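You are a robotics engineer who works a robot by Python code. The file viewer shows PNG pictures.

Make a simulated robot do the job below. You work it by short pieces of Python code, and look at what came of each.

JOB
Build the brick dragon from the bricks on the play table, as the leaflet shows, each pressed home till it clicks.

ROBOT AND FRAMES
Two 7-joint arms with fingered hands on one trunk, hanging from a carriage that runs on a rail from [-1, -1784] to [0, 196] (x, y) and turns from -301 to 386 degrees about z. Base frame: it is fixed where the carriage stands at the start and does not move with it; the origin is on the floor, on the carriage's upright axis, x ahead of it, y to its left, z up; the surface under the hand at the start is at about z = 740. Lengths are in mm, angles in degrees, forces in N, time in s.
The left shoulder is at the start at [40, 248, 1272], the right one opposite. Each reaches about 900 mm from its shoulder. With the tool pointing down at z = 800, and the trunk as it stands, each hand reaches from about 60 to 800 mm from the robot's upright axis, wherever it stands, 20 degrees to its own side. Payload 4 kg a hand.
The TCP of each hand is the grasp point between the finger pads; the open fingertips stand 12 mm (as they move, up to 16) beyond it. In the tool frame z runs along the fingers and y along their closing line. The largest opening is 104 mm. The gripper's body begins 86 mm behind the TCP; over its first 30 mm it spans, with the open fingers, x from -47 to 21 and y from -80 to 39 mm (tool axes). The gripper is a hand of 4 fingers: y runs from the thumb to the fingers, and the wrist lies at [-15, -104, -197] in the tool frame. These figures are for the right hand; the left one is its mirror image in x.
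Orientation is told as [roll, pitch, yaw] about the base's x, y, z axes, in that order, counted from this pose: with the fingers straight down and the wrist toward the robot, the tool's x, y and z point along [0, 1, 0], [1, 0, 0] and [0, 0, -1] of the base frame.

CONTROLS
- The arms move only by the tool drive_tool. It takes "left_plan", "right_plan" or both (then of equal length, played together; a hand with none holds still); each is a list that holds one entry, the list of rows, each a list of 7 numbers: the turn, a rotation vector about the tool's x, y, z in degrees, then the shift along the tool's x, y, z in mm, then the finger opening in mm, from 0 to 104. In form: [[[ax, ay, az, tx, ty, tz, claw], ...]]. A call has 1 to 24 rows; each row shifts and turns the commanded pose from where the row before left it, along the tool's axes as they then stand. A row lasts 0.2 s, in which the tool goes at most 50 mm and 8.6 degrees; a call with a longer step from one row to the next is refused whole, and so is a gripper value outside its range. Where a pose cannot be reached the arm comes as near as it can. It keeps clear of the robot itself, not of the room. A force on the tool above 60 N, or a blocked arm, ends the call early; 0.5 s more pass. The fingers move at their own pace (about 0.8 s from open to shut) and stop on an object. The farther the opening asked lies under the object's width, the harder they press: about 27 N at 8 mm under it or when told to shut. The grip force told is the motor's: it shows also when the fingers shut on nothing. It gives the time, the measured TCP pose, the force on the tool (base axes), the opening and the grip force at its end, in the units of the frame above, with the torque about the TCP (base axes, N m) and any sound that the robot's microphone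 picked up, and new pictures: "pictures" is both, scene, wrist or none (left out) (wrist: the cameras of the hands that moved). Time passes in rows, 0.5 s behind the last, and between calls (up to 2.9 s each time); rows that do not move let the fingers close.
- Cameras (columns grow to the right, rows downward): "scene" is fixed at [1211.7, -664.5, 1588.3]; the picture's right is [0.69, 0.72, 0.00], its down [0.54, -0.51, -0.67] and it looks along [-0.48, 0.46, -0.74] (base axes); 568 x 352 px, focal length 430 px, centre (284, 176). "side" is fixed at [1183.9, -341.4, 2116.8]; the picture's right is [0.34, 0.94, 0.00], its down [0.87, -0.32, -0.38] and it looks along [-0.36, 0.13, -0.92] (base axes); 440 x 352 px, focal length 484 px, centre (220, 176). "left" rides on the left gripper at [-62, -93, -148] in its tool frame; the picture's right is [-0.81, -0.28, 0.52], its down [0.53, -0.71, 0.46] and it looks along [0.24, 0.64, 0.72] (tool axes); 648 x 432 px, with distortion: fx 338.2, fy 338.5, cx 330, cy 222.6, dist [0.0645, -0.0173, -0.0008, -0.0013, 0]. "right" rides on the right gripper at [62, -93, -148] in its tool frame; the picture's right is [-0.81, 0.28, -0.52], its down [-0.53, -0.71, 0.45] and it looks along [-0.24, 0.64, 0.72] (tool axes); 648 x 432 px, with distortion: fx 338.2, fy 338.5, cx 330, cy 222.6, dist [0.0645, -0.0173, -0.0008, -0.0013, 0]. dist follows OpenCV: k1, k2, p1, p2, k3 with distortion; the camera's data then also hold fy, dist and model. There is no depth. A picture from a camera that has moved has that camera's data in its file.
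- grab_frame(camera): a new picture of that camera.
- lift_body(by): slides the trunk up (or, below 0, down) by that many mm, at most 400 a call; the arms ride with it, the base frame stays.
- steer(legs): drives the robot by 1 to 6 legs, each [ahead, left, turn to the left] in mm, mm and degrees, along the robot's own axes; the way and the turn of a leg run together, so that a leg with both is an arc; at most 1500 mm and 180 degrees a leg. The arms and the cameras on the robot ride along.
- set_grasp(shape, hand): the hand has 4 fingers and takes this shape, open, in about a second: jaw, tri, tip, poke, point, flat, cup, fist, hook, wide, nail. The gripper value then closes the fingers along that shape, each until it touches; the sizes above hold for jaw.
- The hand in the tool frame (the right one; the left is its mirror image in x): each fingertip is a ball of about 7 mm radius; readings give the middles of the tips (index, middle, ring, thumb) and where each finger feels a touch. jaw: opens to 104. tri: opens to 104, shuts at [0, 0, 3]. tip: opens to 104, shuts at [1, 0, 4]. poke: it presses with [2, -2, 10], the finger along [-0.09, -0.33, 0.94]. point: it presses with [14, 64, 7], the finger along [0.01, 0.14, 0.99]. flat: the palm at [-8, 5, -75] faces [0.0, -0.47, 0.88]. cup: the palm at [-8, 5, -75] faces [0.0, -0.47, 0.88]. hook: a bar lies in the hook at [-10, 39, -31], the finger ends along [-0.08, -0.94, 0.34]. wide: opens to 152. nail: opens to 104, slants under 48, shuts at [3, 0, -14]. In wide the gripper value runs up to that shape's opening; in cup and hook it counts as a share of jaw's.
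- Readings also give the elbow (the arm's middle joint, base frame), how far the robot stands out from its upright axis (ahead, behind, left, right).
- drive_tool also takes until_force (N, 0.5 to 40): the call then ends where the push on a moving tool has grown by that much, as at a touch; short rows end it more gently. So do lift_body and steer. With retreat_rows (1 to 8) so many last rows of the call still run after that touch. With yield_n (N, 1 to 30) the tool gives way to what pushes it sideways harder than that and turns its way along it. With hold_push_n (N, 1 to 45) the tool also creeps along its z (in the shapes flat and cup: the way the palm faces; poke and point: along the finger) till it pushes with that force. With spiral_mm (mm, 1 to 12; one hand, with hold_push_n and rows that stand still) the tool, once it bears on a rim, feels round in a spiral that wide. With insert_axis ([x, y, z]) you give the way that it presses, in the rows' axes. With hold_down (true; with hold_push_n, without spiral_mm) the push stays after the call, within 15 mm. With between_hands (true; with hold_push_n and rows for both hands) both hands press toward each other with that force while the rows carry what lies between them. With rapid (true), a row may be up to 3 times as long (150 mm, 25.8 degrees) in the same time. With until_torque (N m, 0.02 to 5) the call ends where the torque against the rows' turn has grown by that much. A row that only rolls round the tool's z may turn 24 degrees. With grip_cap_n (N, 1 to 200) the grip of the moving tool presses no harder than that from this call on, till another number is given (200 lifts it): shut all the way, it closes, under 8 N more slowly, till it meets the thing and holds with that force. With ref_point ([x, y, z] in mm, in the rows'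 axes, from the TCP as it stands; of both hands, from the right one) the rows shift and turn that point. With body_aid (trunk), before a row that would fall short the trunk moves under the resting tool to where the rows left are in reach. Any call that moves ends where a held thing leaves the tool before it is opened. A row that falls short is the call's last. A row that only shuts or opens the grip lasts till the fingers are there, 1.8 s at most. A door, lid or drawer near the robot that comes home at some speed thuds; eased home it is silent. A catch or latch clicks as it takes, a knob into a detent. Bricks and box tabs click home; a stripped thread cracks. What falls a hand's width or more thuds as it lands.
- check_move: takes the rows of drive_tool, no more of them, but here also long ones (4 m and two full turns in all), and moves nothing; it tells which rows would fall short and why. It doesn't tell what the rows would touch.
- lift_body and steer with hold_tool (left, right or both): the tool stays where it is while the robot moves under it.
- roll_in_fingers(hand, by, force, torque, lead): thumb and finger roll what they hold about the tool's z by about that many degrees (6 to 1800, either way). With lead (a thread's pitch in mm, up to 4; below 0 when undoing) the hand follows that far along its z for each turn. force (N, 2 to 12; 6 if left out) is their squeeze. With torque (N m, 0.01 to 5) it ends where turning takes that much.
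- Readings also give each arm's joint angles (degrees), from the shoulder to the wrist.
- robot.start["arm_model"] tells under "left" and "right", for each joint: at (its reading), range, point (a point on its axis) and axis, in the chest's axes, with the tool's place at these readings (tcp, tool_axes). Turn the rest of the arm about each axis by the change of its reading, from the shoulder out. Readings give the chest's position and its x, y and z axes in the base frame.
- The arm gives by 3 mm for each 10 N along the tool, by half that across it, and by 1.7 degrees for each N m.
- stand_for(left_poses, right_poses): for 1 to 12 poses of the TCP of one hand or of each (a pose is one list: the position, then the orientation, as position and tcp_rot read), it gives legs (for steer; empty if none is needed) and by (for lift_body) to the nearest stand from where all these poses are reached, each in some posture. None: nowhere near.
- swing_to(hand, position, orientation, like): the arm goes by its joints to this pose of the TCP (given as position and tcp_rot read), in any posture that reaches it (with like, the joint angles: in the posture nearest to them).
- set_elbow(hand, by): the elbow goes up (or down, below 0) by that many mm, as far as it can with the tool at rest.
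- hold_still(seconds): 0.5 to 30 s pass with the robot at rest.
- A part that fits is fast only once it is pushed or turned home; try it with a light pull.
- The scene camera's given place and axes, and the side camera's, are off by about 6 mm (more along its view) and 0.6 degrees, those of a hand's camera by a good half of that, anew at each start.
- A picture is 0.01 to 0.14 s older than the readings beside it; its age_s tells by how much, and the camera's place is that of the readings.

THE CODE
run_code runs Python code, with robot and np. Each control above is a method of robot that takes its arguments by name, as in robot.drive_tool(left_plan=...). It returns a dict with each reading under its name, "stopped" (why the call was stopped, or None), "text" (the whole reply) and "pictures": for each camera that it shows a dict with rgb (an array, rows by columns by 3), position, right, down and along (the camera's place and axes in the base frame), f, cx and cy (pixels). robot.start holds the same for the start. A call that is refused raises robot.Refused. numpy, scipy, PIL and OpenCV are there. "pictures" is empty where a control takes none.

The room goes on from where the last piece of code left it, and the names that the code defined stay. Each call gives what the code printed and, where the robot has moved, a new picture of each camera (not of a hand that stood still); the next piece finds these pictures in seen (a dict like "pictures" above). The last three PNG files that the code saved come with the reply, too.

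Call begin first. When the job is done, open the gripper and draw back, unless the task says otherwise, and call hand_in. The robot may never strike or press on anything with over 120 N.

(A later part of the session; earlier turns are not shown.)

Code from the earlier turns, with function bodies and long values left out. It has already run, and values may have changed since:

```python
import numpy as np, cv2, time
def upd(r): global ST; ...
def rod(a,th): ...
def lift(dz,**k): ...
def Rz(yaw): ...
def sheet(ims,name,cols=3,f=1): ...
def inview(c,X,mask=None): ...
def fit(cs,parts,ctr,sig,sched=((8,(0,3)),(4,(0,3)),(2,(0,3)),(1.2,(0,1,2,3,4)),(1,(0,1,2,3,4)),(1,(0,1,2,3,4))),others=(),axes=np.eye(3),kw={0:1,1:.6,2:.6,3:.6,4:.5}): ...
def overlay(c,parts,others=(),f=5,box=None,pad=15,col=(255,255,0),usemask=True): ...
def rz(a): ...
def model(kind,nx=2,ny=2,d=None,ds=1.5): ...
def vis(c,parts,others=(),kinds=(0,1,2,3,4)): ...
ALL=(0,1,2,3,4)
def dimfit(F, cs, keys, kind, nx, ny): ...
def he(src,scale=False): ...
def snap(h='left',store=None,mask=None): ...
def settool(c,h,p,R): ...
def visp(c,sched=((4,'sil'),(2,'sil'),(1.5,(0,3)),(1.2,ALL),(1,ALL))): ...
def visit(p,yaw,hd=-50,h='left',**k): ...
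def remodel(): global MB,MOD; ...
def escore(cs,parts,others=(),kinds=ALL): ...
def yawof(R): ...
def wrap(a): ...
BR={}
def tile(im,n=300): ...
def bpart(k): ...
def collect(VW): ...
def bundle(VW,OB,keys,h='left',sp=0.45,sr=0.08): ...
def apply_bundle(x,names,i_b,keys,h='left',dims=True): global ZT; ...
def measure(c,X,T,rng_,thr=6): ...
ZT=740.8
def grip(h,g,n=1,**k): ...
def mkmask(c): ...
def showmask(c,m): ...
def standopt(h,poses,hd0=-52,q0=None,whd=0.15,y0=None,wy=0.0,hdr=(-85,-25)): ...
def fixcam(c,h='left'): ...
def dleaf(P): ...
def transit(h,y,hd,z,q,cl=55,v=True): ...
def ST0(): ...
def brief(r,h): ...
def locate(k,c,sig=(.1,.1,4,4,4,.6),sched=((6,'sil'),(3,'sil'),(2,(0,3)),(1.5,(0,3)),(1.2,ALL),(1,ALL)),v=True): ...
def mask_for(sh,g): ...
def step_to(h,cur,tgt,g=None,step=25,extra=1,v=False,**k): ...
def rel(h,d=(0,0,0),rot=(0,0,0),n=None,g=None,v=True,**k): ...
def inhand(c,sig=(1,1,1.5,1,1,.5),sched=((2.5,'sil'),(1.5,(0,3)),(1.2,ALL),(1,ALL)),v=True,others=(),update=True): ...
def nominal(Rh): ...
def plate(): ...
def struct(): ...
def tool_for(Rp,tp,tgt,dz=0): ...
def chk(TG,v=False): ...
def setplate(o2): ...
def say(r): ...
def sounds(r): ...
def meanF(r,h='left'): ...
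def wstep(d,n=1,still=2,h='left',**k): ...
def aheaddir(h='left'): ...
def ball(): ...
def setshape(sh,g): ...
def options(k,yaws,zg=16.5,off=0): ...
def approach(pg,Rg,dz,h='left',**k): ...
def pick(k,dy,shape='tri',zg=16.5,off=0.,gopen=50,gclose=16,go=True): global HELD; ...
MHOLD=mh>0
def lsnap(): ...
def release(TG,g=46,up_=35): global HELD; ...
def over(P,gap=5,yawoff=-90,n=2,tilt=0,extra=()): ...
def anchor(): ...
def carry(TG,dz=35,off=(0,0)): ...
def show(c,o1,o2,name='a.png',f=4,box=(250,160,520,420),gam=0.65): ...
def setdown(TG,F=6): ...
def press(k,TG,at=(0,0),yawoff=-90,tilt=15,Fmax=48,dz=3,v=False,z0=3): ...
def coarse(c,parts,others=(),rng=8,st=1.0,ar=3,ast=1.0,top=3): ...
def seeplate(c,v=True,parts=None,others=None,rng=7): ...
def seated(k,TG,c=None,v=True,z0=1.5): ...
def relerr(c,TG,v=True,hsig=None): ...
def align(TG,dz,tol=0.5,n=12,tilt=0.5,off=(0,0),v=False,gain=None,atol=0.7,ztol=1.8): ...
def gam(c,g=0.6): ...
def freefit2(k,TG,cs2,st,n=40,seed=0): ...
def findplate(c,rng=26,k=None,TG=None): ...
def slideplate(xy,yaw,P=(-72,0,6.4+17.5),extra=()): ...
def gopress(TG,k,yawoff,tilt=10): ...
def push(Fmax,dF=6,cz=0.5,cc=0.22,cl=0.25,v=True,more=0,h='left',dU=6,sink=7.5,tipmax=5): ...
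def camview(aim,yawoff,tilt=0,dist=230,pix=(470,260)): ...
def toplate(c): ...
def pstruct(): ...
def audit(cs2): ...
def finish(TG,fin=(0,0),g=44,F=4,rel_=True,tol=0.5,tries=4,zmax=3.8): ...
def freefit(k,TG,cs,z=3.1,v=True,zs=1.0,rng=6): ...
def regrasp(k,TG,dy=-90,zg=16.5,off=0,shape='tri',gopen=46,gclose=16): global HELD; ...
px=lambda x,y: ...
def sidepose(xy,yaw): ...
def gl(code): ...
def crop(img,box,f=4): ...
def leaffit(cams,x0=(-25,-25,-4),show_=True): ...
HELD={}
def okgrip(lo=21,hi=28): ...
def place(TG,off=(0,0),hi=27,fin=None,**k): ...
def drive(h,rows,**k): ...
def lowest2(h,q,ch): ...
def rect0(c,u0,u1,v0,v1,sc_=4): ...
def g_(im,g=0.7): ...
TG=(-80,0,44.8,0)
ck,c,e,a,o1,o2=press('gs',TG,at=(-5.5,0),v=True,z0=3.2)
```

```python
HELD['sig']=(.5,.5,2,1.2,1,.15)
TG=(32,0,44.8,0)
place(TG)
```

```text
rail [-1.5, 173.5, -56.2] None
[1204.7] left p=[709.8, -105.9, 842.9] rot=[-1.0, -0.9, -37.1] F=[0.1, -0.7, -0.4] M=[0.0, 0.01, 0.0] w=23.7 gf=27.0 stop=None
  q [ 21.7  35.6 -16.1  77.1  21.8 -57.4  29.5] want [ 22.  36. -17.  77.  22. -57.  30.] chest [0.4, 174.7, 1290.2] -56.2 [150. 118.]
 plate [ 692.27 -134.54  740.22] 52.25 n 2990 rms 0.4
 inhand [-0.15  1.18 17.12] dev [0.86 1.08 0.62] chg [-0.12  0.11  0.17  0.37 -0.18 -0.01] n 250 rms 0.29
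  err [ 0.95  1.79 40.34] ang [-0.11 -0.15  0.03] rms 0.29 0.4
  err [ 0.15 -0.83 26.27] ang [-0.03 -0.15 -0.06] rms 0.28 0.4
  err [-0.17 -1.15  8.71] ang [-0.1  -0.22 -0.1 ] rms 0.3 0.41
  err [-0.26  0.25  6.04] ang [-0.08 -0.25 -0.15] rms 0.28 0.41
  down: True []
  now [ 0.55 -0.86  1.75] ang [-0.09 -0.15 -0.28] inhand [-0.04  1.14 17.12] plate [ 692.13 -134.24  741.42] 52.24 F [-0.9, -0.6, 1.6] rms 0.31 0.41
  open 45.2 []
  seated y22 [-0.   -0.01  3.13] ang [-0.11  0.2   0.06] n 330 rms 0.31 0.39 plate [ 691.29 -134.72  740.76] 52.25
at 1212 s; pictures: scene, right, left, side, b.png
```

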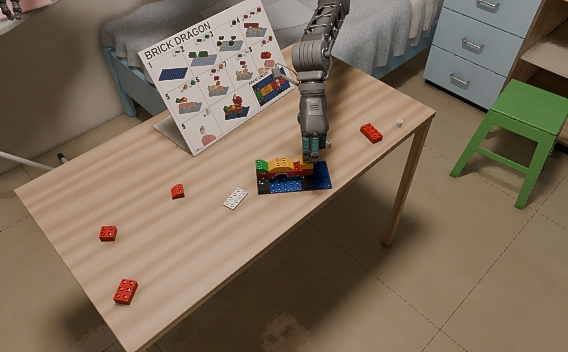

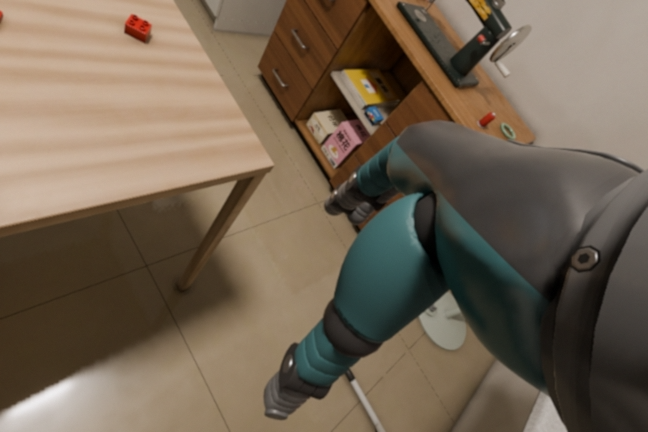

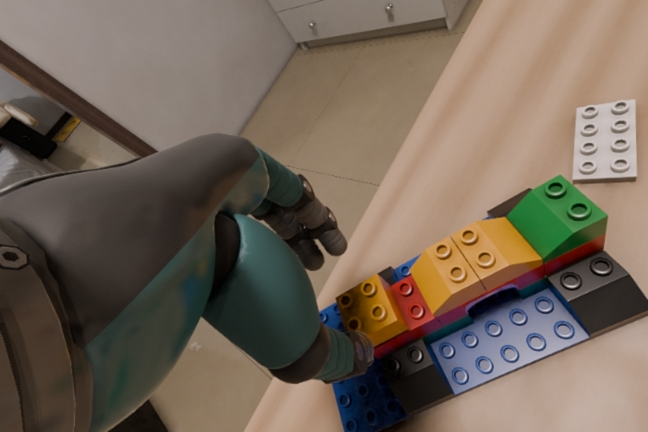

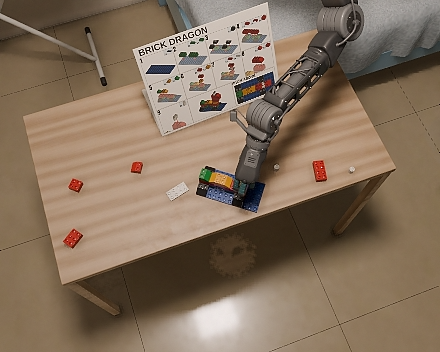

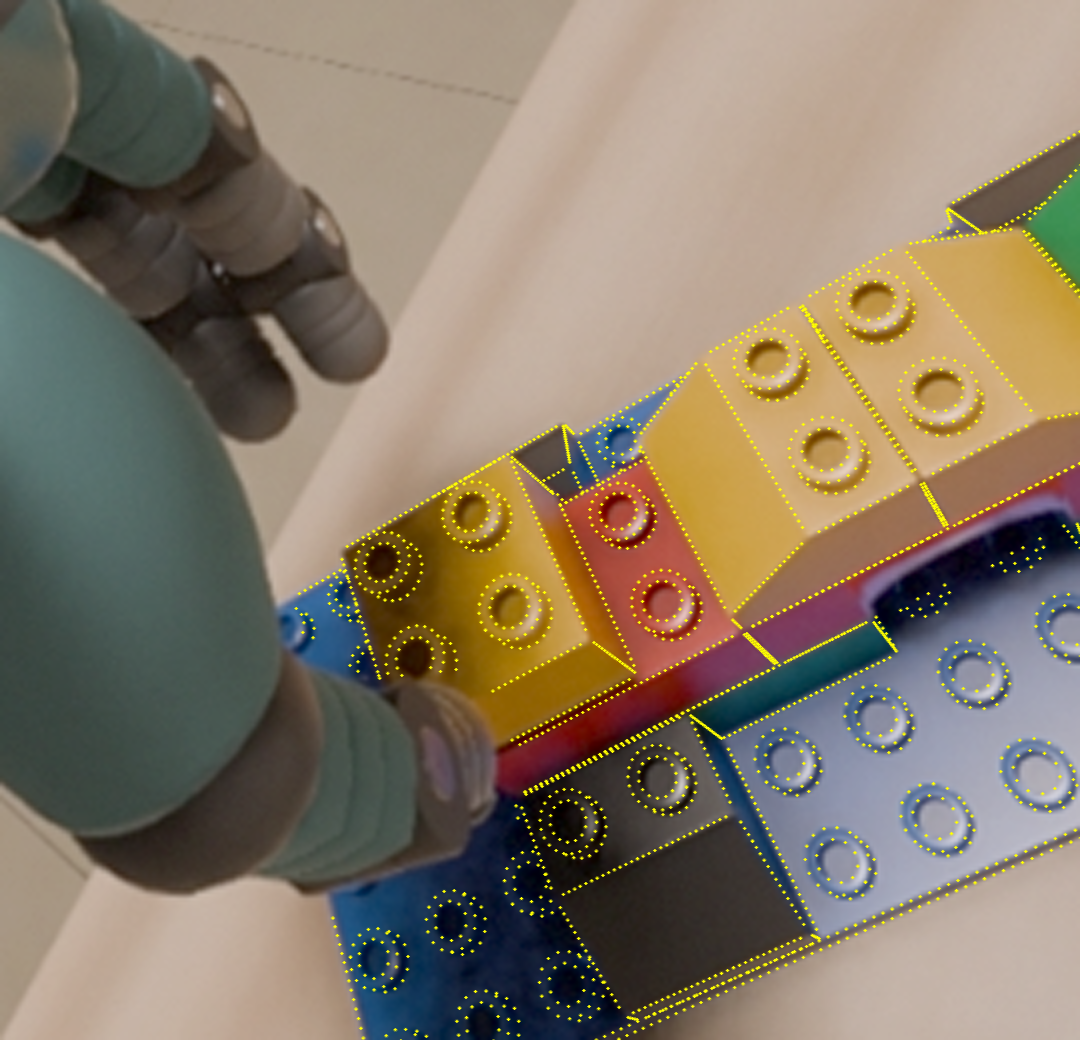

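```python
ck,c,e,a,o1,o2=press('y22',TG,v=True);print(ck);show(c,o1,o2,'b.png')
assert ck and abs(e[2])<0.6
pick('r23a',-90,off=0);okgrip(19,28);print(HELD['Rn'])
```

```text
ball [ 0.32  0.38 11.71] rms 0.41 clear [140.  94.]
   F [ 0.21 -0.05 -0.01] moved [-1.5 -0.1 -1.4] tip [-0.8, 1.2, 3.5] [] 
   F [ 0.41  0.14 -0.19] moved [-0.8 -0.5 -3. ] tip [-0.8, 1.2, 3.5] [] 
   F [ 0.23 -0.5   1.11] moved [-0.1 -0.1 -3.4] tip [-0.8, 1.2, 3.5] [] 
   F [0.17 0.34 2.57] moved [ 0.  -0.4 -4.7] tip [-2.3, -0.3, 3.4] [] 
   F [ 0.69 -0.38  6.68] moved [ 0.3 -0.3 -0.4] tip [-2.3, -0.3, 3.4] [] 
   F [-0.53  0.58 10.37] moved [-0.5 -0.3 -0.5] tip [-2.3, -0.3, 3.4] [] 
   F [-1.19 -0.05 14.09] moved [-1.3 -0.8  0.1] tip [-2.1, 0.6, 3.2] [] 
   F [-0.02  1.12 18.31] moved [-0.8 -1.1  0.1] tip [-2.1, 0.6, 3.2] [] 
   F [-1.09  0.81 21.82] moved [-0.9  0.7 -0.7] tip [-2.0, 0.6, 3.3] ['heard: click'] 
   F [-1.03  0.17 18.  ] moved [-1.1  0.6 -0.6] tip [-2.0, 0.6, 3.3] [] 
   F [ 0.9  -0.8  12.96] moved [-0.4 -0.2 -1.6] tip [-2.2, -1.4, 1.3] [] 
   F [ 1.58 -1.64  7.17] moved [-1.3  1.5 -2.3] tip [-2.8, -3.2, 2.3] [] 
   F [-0.35  0.11  4.31] moved [-1.8  1.7 -1.9] tip [-2.8, -3.2, 2.3] [] 
   F [-0.32  0.52  1.18] moved [-1.5  0.6 -1.1] tip [-2.3, -0.7, 3.0] [] 
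  push: peak [-1.09  0.81 21.82] moved [-0.9  0.7 -0.7] end [-1.5  0.6 -1.1] heard ['heard: click'] 
  seated y22 [ 0.01 -0.    0.14] ang [-0.15  0.03 -0.1 ] n 353 rms 0.27 0.42 plate [ 693.38 -133.57  741.27] 51.34
True
rail [-1.0, -661.6, -52.0] None
[1242.0] left p=[681.8, -622.5, 802.9] rot=[0.1, 0.3, 36.6] F=[0.3, -0.5, -0.3] M=[-0.01, 0.0, -0.01] w=0.0 gf=0.0 stop=None
  q [ -4.   38.4 -11.7  77.    0.6 -72.9 102.8] want [ -4.  40. -14.  78.   2. -73. 104.] chest [0.2, -660.5, 1410.6] -52.0 [155.  78.]
r23a [ 682.43 -620.31  740.49] 126.65 x [-0.01  0.01  0.03 -0.23  0.39 -0.25] n 360 rms 0.34 in tool [ 0.86  0.64 61.48]
   to go [-0.18 -0.28  8.19] rms 0.34
r23a [ 681.1  -618.57  740.56] 126.86 x [-0.    0.    0.05 -0.25 -0.08 -0.18] n 176 rms 0.46 in tool [ 1.43 -0.6  16.59]
  [1249.1] z=756.7 F=[0.1, 0.0, -0.6] M=[0.01, -0.01, -0.02] w=24.1 gf=27.5 touch=[[-8.6, 14.9, 3.8], [8.9, 15.4, 3.4], None, [0.7, -15.6, 2.7]] []
 inhand [ 1.19 -0.49 16.58] dev [0.35 0.2  0.48] chg [-0.04 -0.07  0.69 -0.23  0.09 -0.01] n 130 rms 0.54
  [1250.2] z=792.6 F=[0.0, -0.6, 0.3] M=[0.0, 0.01, -0.02] w=23.9 gf=26.6 touch=[[-9.2, 15.0, 3.7], [8.9, 14.8, 3.1], None, [0.2, -16.1, 2.4]] []
 inhand [-0.05 -0.47 16.61] dev [0.52 1.35 0.18] chg [ 0.17  1.14 -0.29 -1.5   0.07  0.05] n 273 rms 0.26
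[[ 1. -0. -0.]
 [-0. -1.  0.]
 [-0. -0. -1.]]
at 1250 s; pictures: scene, right, left, side, b.png, a.png
```

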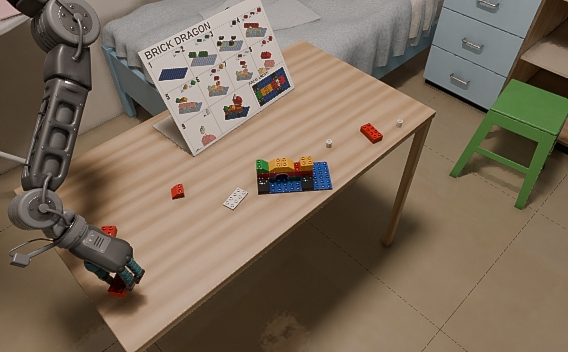

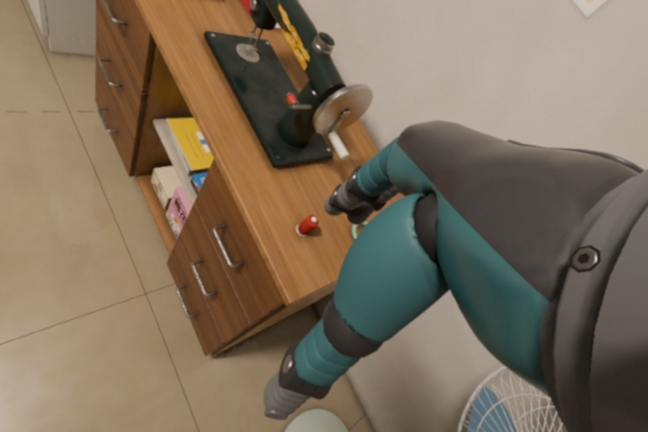

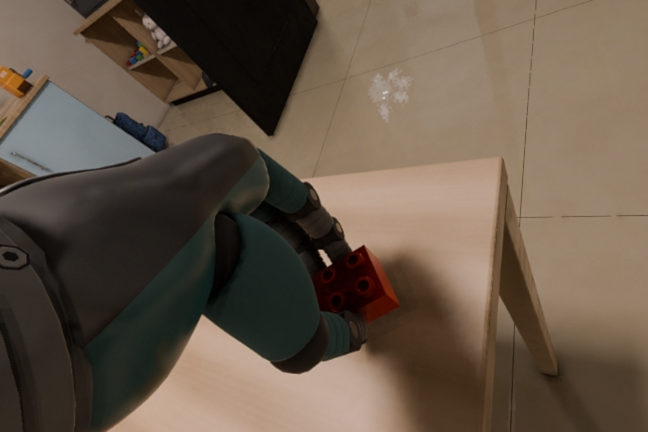

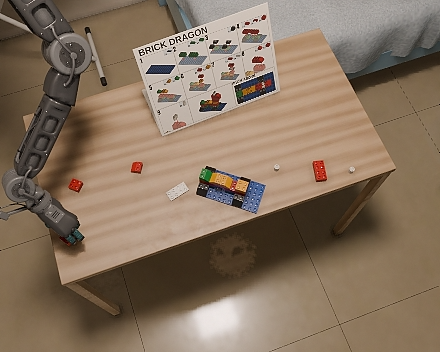

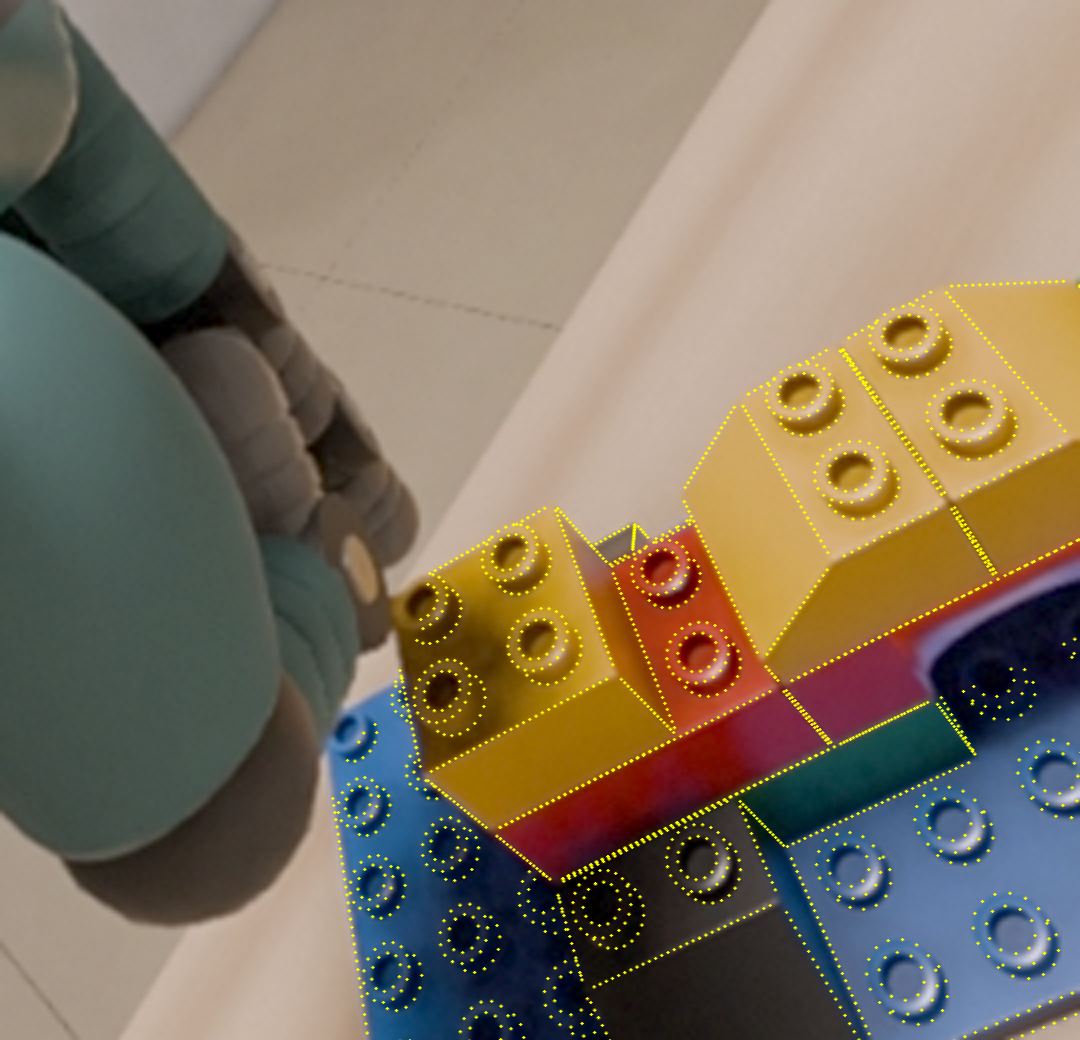

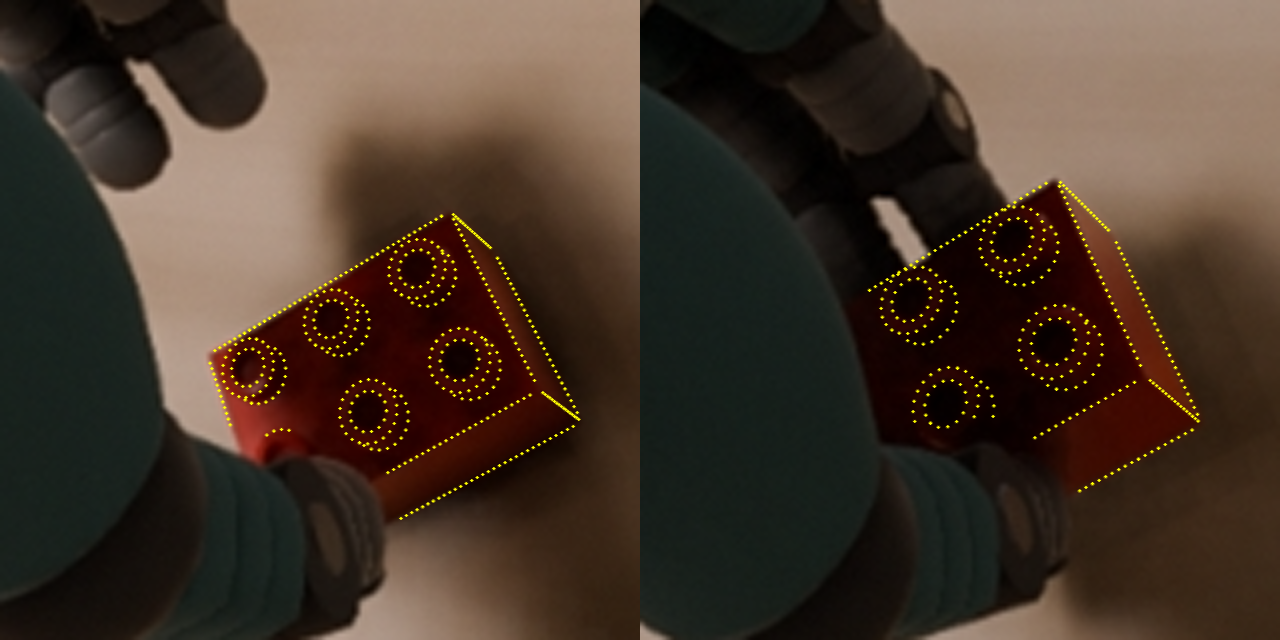

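```python
ZFREE=885
HELD['sig']=(.5,.5,2,1.2,1,.15)
TG=(40,0,64.0,0)
place(TG,F=5)
```

```text
rail [0.7, 187.0, -51.9] None
[1262.7] left p=[719.4, -102.7, 862.4] rot=[-1.3, -0.4, -38.4] F=[1.1, 0.2, -0.2] M=[0.0, -0.02, 0.03] w=23.2 gf=25.2 stop=None
  q [ 31.4  30.1 -20.6  69.7  22.9 -58.2  23.8] want [ 31.  30. -21.  70.  23. -58.  24.] chest [0.2, 190.6, 1292.0] -51.9 [155. 138.]
 plate [ 693.47 -133.6   740.44] 51.36 n 3272 rms 0.4
 inhand [-0.59 -0.57 16.63] dev [0.62 1.1  0.01] chg [ 0.1  -0.25 -0.18 -0.49 -0.08  0.03] n 317 rms 0.35
  err [-0.37  0.67 40.98] ang [0.18 0.18 0.23] rms 0.34 0.4
  err [ 0.83  0.59 26.71] ang [0.21 0.   1.21] rms 0.32 0.41
  err [ 1.3   0.55 26.65] ang [ 0.29 -0.38  1.79] rms 0.33 0.4
  err [ 0.32 -0.33 26.6 ] ang [ 0.26 -0.19 -0.54] rms 0.32 0.4
  err [1.01 0.74 7.63] ang [ 0.03  0.05 -2.48] rms 0.5 0.4
  err [0.03 0.56 7.7 ] ang [ 0.18  0.07 -1.58] rms 0.32 0.4
  err [ 0.83 -0.5   7.49] ang [ 0.18  0.16 -0.23] rms 0.34 0.4
  err [-0.48 -0.4   7.41] ang [ 0.11 -0.1   0.46] rms 0.31 0.4
  down: True []
  now [ 0.44 -0.39  2.37] ang [ 0.14  0.82 -0.02] inhand [ 0.23 -0.56 16.62] plate [ 693.61 -135.4   740.82] 51.48 F [0.5, 0.2, 1.3] rms 0.37 0.41
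  open 45.2 []
  seated r23a [ 0.02 -0.    2.76] ang [ 0.3   1.77 -0.08] n 409 rms 0.35 0.4 plate [ 693.68 -135.06  740.69] 51.59
at 1273 s; pictures: scene, right, left, side, b.png
```

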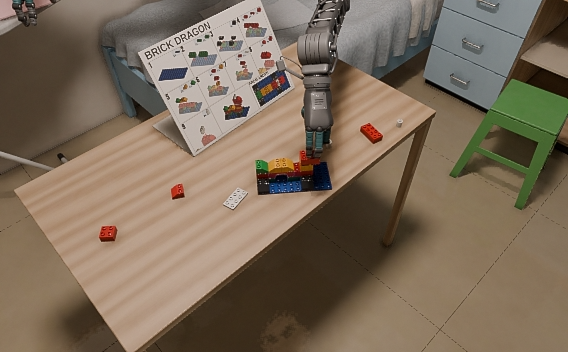

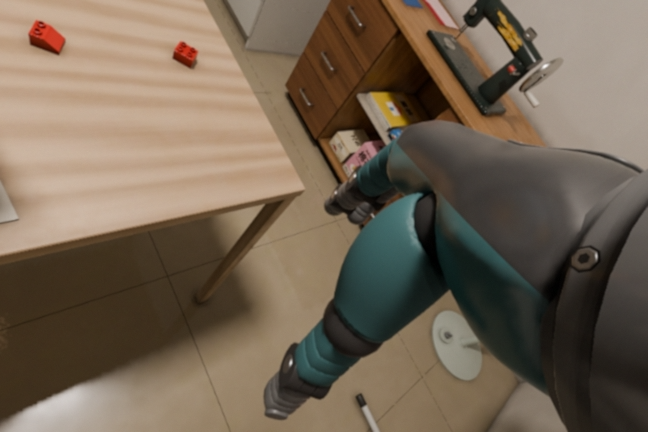

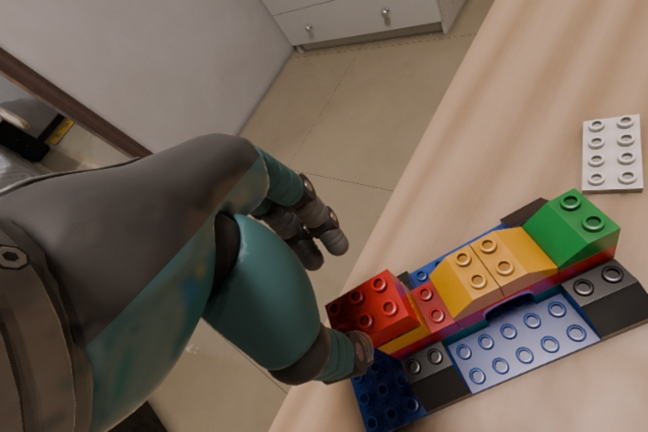

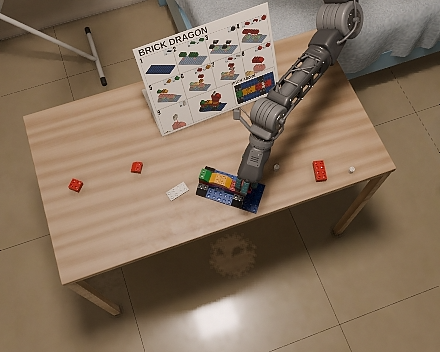

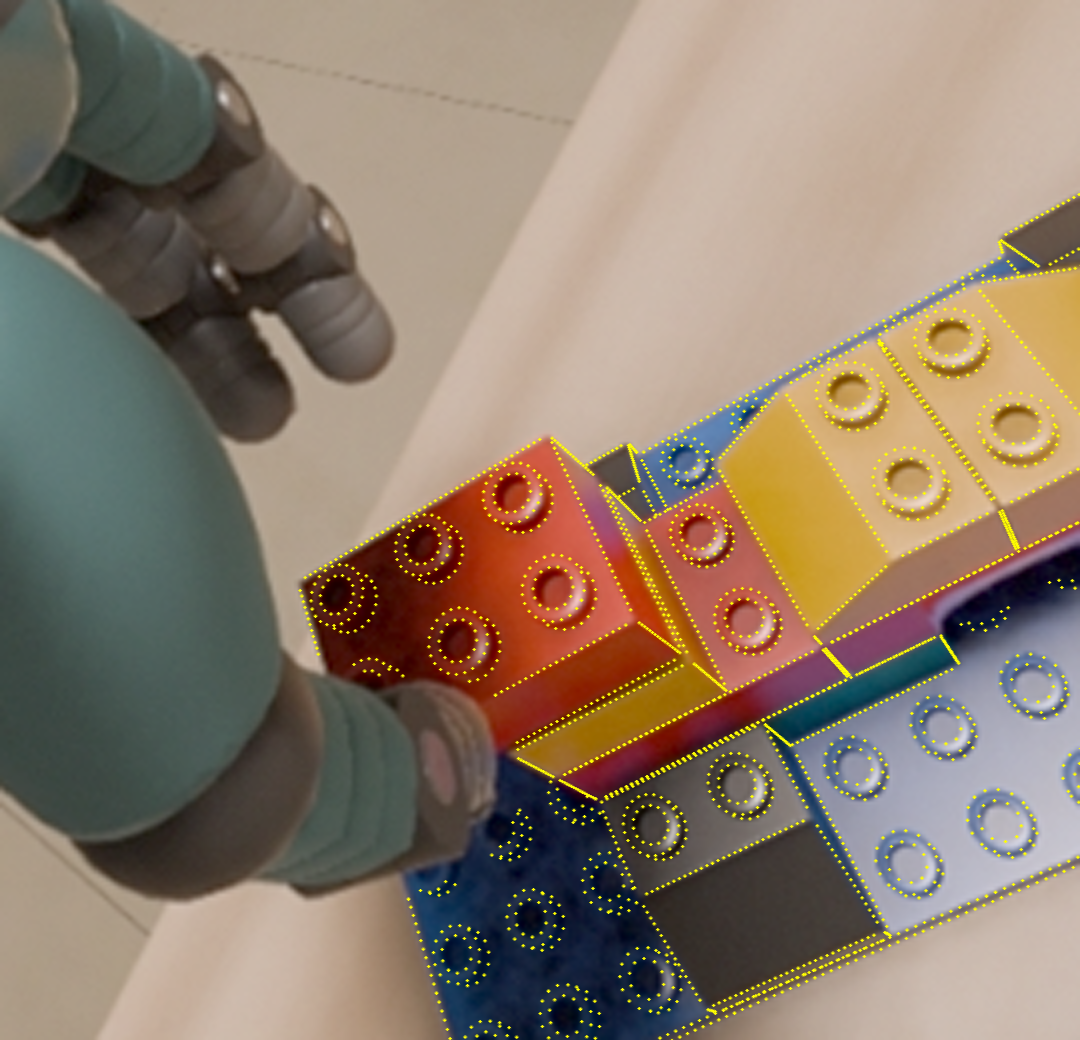

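```python
ck,c,e,a,o1,o2=press('r23a',TG,at=(-8,0),v=True);print(ck);show(c,o1,o2,'b.png')
options('w',(-90,90),0,0)
```

```text
ball [ 0.6   0.53 12.45] rms 0.43 clear [142. 113.]
   F [ 0.15 -0.41  2.03] moved [ 0.5 -0.2 -0.1] tip [-1.7, 1.0, 3.7] [] 
   F [ 0.1  -0.25  5.5 ] moved [ 0.4 -0.4 -1.4] tip [-1.7, 1.0, 3.7] [] 
   F [ 0.83 -1.56  8.08] moved [ 0.2 -0.1 -2.9] tip [-1.7, 2.1, 3.7] [] 
   F [ 0.93 -1.29  9.68] moved [-0.5  1.4 -5. ] tip [-2.8, 1.0, 3.3] [] 
   F [ 1.88 -1.97 11.62] moved [-0.3  0.6 -4.6] tip [-2.2, -0.3, 3.0] ['heard: click'] 
   F [ 2.32 -1.51  8.61] moved [ 0.   0.3 -4.5] tip [-2.1, -1.1, 3.6] [] 
   F [ 1.72 -0.24  5.79] moved [ 0.1  0.2 -4.4] tip [-2.1, -1.1, 3.6] [] 
   F [-0.32  0.09  1.16] moved [ 0.1 -0.3 -4.7] tip [-1.8, 0.1, 2.6] [] 
  push: peak [ 1.88 -1.97 11.62] moved [-0.3  0.6 -4.6] end [ 0.1 -0.3 -4.7] heard ['heard: click'] 
  seated r23a [ 0.02 -0.    0.02] ang [-0.07 -0.07 -0.19] n 385 rms 0.32 0.41 plate [ 695.11 -135.63  741.37] 50.5
True
w -90 14 stand -216 -52 1404 [  6.  31. -26.  66.  -8. -60.  97.] 2.1 [87. 16.]
w 90 -166 stand -283 -60 1290 [   5.   54.  -14.   55.   91.  -90. -134.] 18.4 [129.  16.]
at 1286 s; pictures: scene, right, left, side, b.png
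```

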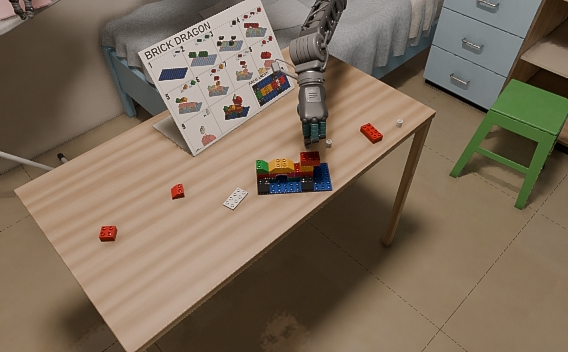

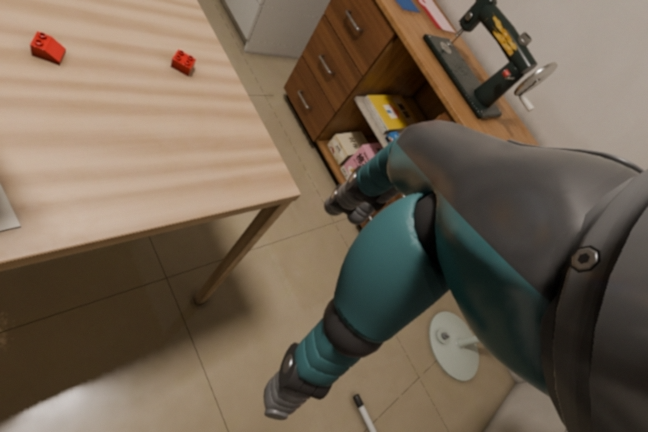

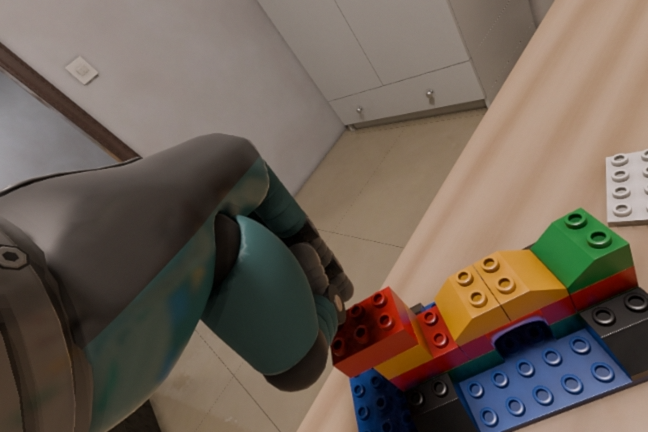

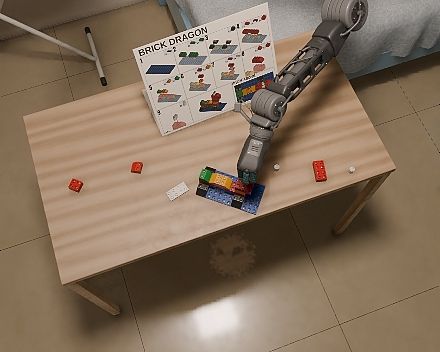

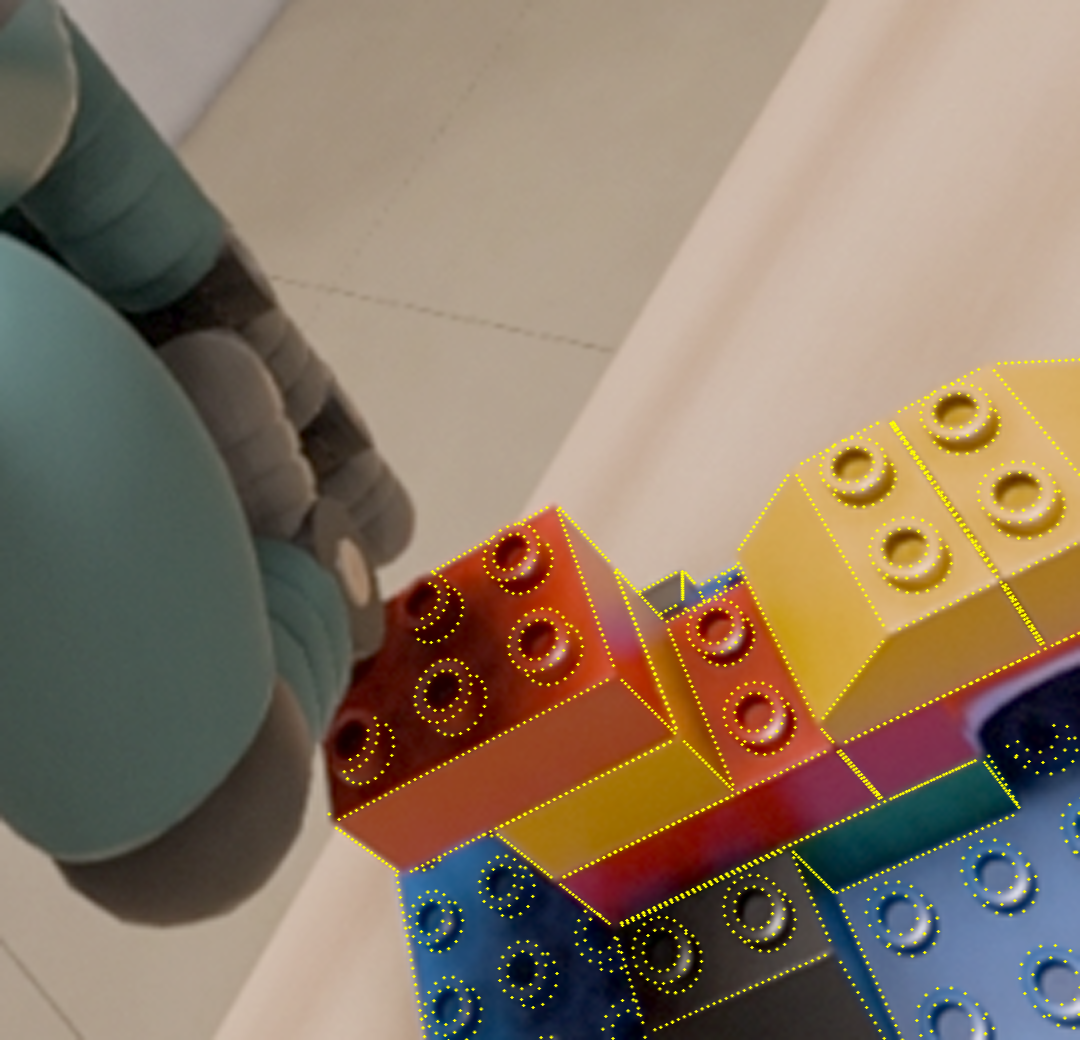

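```python
HELD={};kk='w'
tgw=lambda dz:(BR[kk]['t']+[0,0,11.3+dz],Rz(BR[kk]['yaw']-90)@rod([1,0,0],np.radians(-1.5)))
approach(*tgw(0),45);setshape('tri',44)
c=lsnap();o=locate(kk,c);ims=[overlay(c,o['parts'],f=4,box=(280,220,460,400))];assert o['rms']<0.5
r=step_to('left',(c['tp'],c['tR']),tgw(12),until_force=4);assert not r['stopped']
for i in range(3):
    c=lsnap();o=locate(kk,c,sig=(.1,.1,1,2,2,.6),sched=((3,'sil'),(1.5,(0,3)),(1.2,ALL),(1,ALL)),v=False);_,R_,t_=o['parts'][0]
    e=c['tR'].T@(t_+[0,0,11.3]-c['tp']);e2=rz(yawof(R_)).T@(t_+[0,0,11.3]-c['tp']);print('   to go',e2,'rms',round(o['rms'],2))
    if np.abs(e2[:2]).max()<0.8 or i==2:break
    rel('left',(e2[0]*.8,-e2[1]*.8,0),v=False)
r=lift(-16,until_force=2.5);say(r);print(r['left_fingertips'],r.get('left_touch'))
c=lsnap();o=locate(kk,c,sig=(.1,.1,1,2,2,.6),sched=((3,'sil'),(1.5,(0,3)),(1.2,ALL),(1,ALL)))
ims.append(overlay(c,o['parts'],f=4,box=(260,200,440,380)));sheet(ims,'a.png',2)
```

```text
rail [6.7, -203.8, -52.2] None
[1295.6] left p=[643.3, -289.7, 796.3] rot=[-0.2, -1.4, 14.5] F=[0.1, 0.8, 0.4] M=[-0.01, 0.01, 0.01] w=0.0 gf=0.0 stop=None
  q [  3.4  31.8 -22.2  76.   -8.5 -66.7  93.8] want [  4.  33. -25.  76.  -7. -67.  95.] chest [-0.2, -207.2, 1416.6] -52.2 [98. 73.]
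w [ 642.76 -288.6   740.21] 104.65 x [-0.    0.01  0.19 -0.59  1.32 -0.53] n 425 rms 0.36 in tool [ 1.16 -1.32 55.88]
   to go [  1.33  -0.53 -11.93] rms 0.55
   to go [ -0.41  -0.2  -12.78] rms 0.55
LIFT STOP the force on the tool changed by as much as was asked; the commanded pose is now the measured one
  [1302.7] z=752.9 F=[-0.5, 0.1, 0.2] M=[0.02, 0.03, 0.01] w=42.2 gf=0.0 touch=None ['stopped: the force on the tool changed by as much as was asked; the commanded pose is now the measured one']
[[-9.8, 28.8, 4.0], [9.3, 28.7, 4.5], [24.9, -6.7, -55.4], [0.1, -29.7, 3.4]] None
w [ 642.69 -288.55  740.31] 104.6 x [-0.01  0.01  0.22 -0.53 -0.03 -0.42] n 312 rms 0.53 in tool [ 1.06 -0.98 12.06]
at 1303 s; pictures: scene, right, left, side, a.png
```

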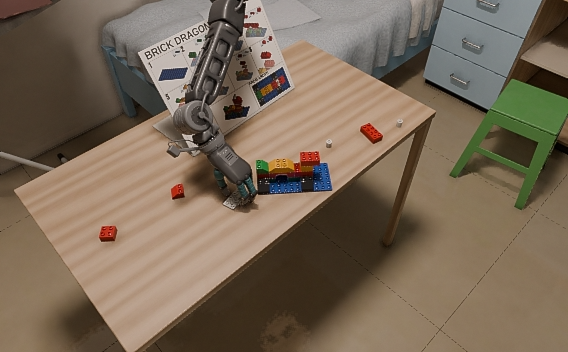

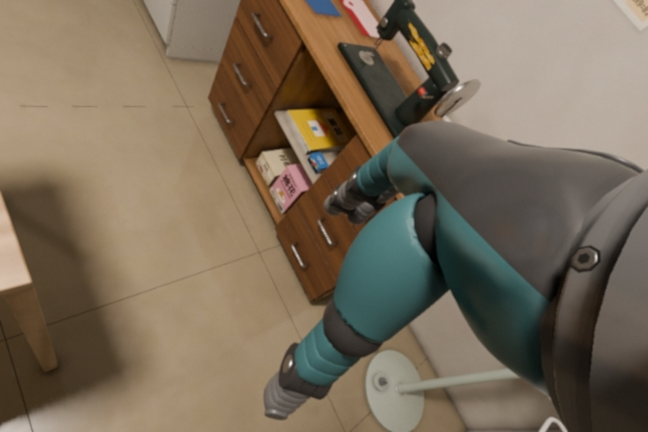

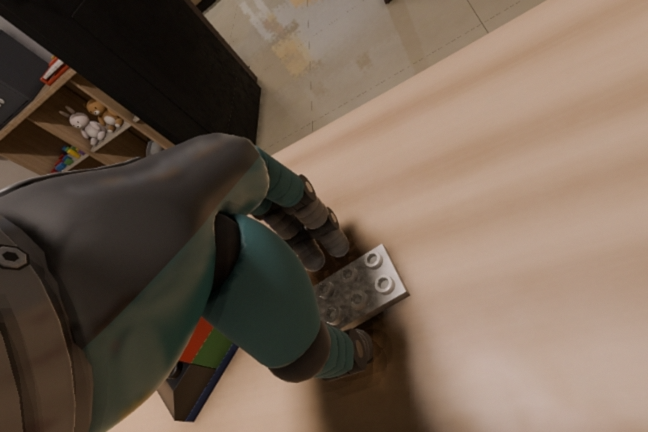

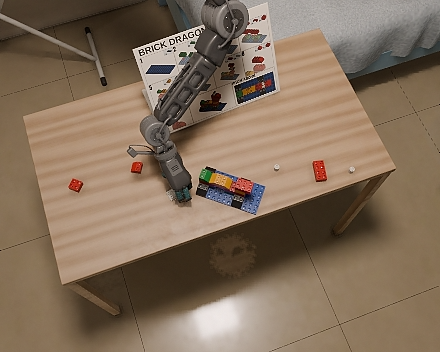

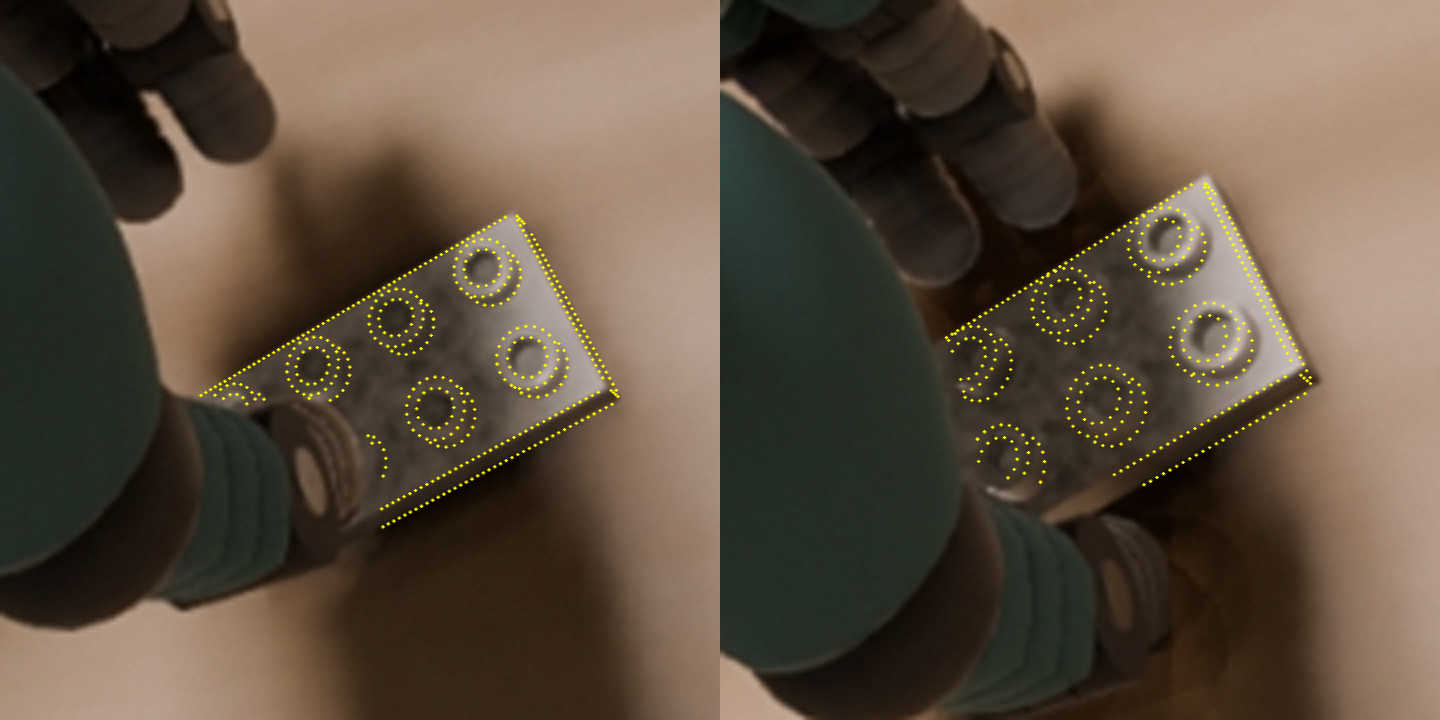

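```python
def msfit(c,k,R_,t_,sig,axes,starts=((0,0),(-1.3,0),(1.3,0),(0,1.2),(0,-1.2)),others=(),ctr=None,sched=((1.5,(0,3)),(1.2,ALL),(1,ALL),(1,ALL))):
    best=None
    for sx,sy in starts:
        d_=axes@[sx,sy,0]
        o=fit([c],[(MOD[k],R_,t_+d_)],(t_ if ctr is None else ctr)+d_,sig,sched=sched,axes=axes,others=others);o['es']=escore([c],o['parts'],others)
        if best is None or o['es']>best['es']:best=o
    return best
_,R_,t_=o['parts'][0]
o=msfit(c,'w',R_,t_,(.1,.1,1,2,2,.4),R_);_,R_,t_=o['parts'][0];print(o['rms'],c['tR'].T@(t_-c['tp']))
HELD=dict(k='w',R=c['tR'].T@R_,t=c['tR'].T@(t_-c['tp']));HELD['Rn']=nominal(HELD['R'])
r=grip('left',16,3,grip_cap_n=10,hold_push_n=3);say(r);print(r['left_fingertips'])
r=lift(5);say(r);print(r['left_fingertips'])
r=upd(robot.hold_still(seconds=2.));say(r)
c=snap('left',mask=MHOLD);o=inhand(c,sig=(2,2,2,1.5,1.5,1.5),sched=((3,'sil'),(1.5,(0,3)),(1.2,ALL),(1,ALL)));print(o['parts'][0][2])
sheet([overlay(c,o['parts'],f=5,box=(260,200,440,380))],'a.png',1)
```

```text
0.3324348520192815 [-0.17 -0.86 12.25]
  [1304.0] z=754.1 F=[-0.3, -0.5, 3.7] M=[0.01, -0.05, -0.01] w=25.4 gf=4.6 touch=[[-7.7, 15.6, 8.3], [9.0, 15.3, 8.1], None, [0.4, -15.7, 7.4]] []
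[[-8.3, 18.4, 4.4], [8.7, 19.0, 2.5], [25.2, -5.4, -60.7], [-0.3, -19.1, 2.7]]
  [1304.9] z=757.7 F=[-0.9, 1.0, 1.6] M=[-0.03, -0.01, -0.02] w=20.1 gf=4.6 touch=[[-7.8, 11.4, 7.6], None, None, [-1.1, -14.9, 10.3]] []
[[-8.5, 15.3, 4.5], [8.5, 16.4, 3.3], [25.5, -5.6, -60.7], [0.1, -14.8, 1.8]]
  [1306.9] z=758.4 F=[0.1, 0.4, 2.2] M=[0.03, 0.01, -0.04] w=18.1 gf=4.9 touch=[[-8.0, 9.3, 8.4], [7.9, 10.5, 7.9], None, [-0.3, -11.7, 7.5]] []
 inhand [ 0.27 -1.52 12.71] dev [2.56 0.41 1.49] chg [ 0.8   0.43  1.73  0.34 -0.53  0.47] n 204 rms 0.55
[ 642.28 -288.03  745.54]
at 1307 s; pictures: scene, right, left, side, a.png
```

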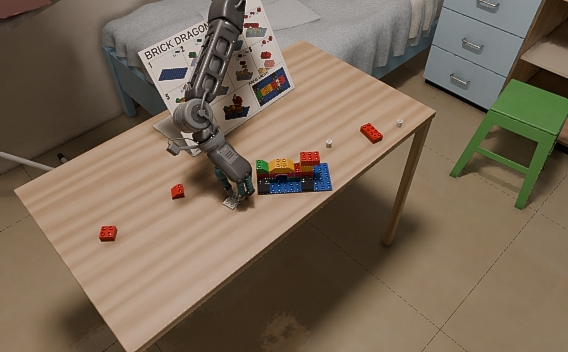

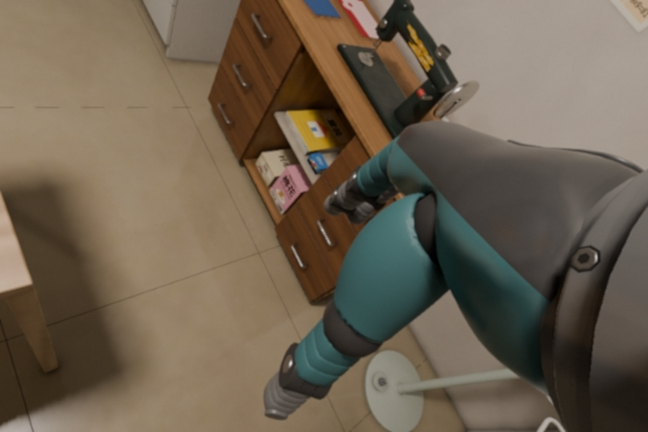

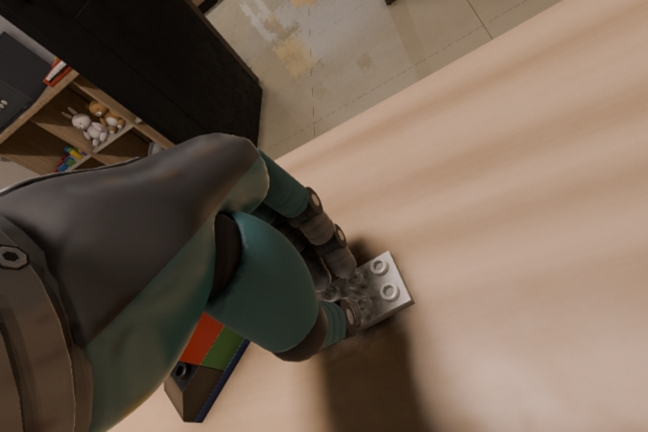

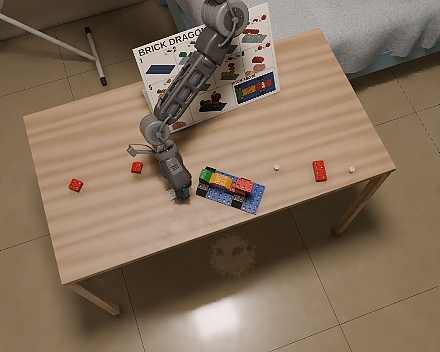

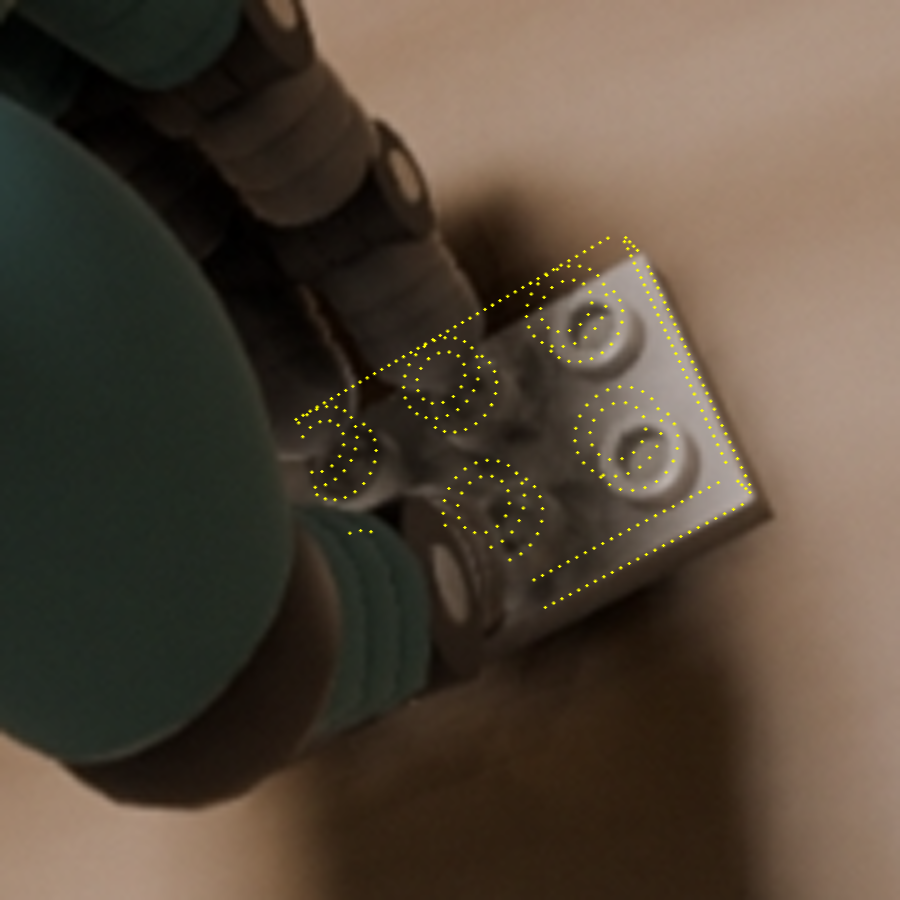

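```python
HELD={}
r=grip('left',40,1,grip_cap_n=200);say(r)
lift(35)
setshape('nail',42)
r=grip('left',42,2);print(r['left_fingertips'],r['left_gripper_width'])
r=grip('left',30,2);print(r['left_fingertips'],r['left_gripper_width'])
c30=snap('left',mask=mask_for('nail',32))
r=grip('left',42,2);print(r['left_fingertips'],r['left_gripper_width'])
c=lsnap();pt_=bpart('w');o=msfit(c,'w',pt_[1],pt_[2],(.1,.1,2,3,3,.5),pt_[1],sched=((3,'sil'),(1.5,(0,3)),(1.2,ALL),(1,ALL)));_,R_,t_=o['parts'][0]
print(o['rms'],t_,yawof(R_),c['tR'].T@(t_-c['tp']))
BR['w']['t']=np.array([t_[0],t_[1],ZT]);BR['w']['yaw']=yawof(R_)
sheet([overlay(c,o['parts'],f=4,box=(240,180,460,400)),crop(c30['rgb'],(240,180,460,400))],'a.png',2)
```

```text
[1308.0] z=757.6 F=[0.2, -0.3, 0.1] M=[-0.01, 0.02, -0.01] w=38.9 gf=0.0 touch=None []
[[-1.3, 28.1, -13.6], [8.4, -3.6, -47.7], [25.1, -6.8, -55.2], [-1.6, -28.7, -14.6]] 42.3
[[-2.0, 22.0, -14.2], [8.4, -3.6, -47.7], [25.1, -6.8, -55.2], [-1.7, -23.4, -14.6]] 29.9
[[-0.9, 27.9, -13.9], [8.4, -3.6, -47.7], [25.1, -6.8, -55.2], [-1.3, -28.7, -14.7]] 41.8
0.3469159911065979 [ 642.07 -288.2   740.4 ] 102.43810866816776 [-0.08 -2.78 51.81]
at 1315 s; pictures: scene, right, left, side, a.png
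```

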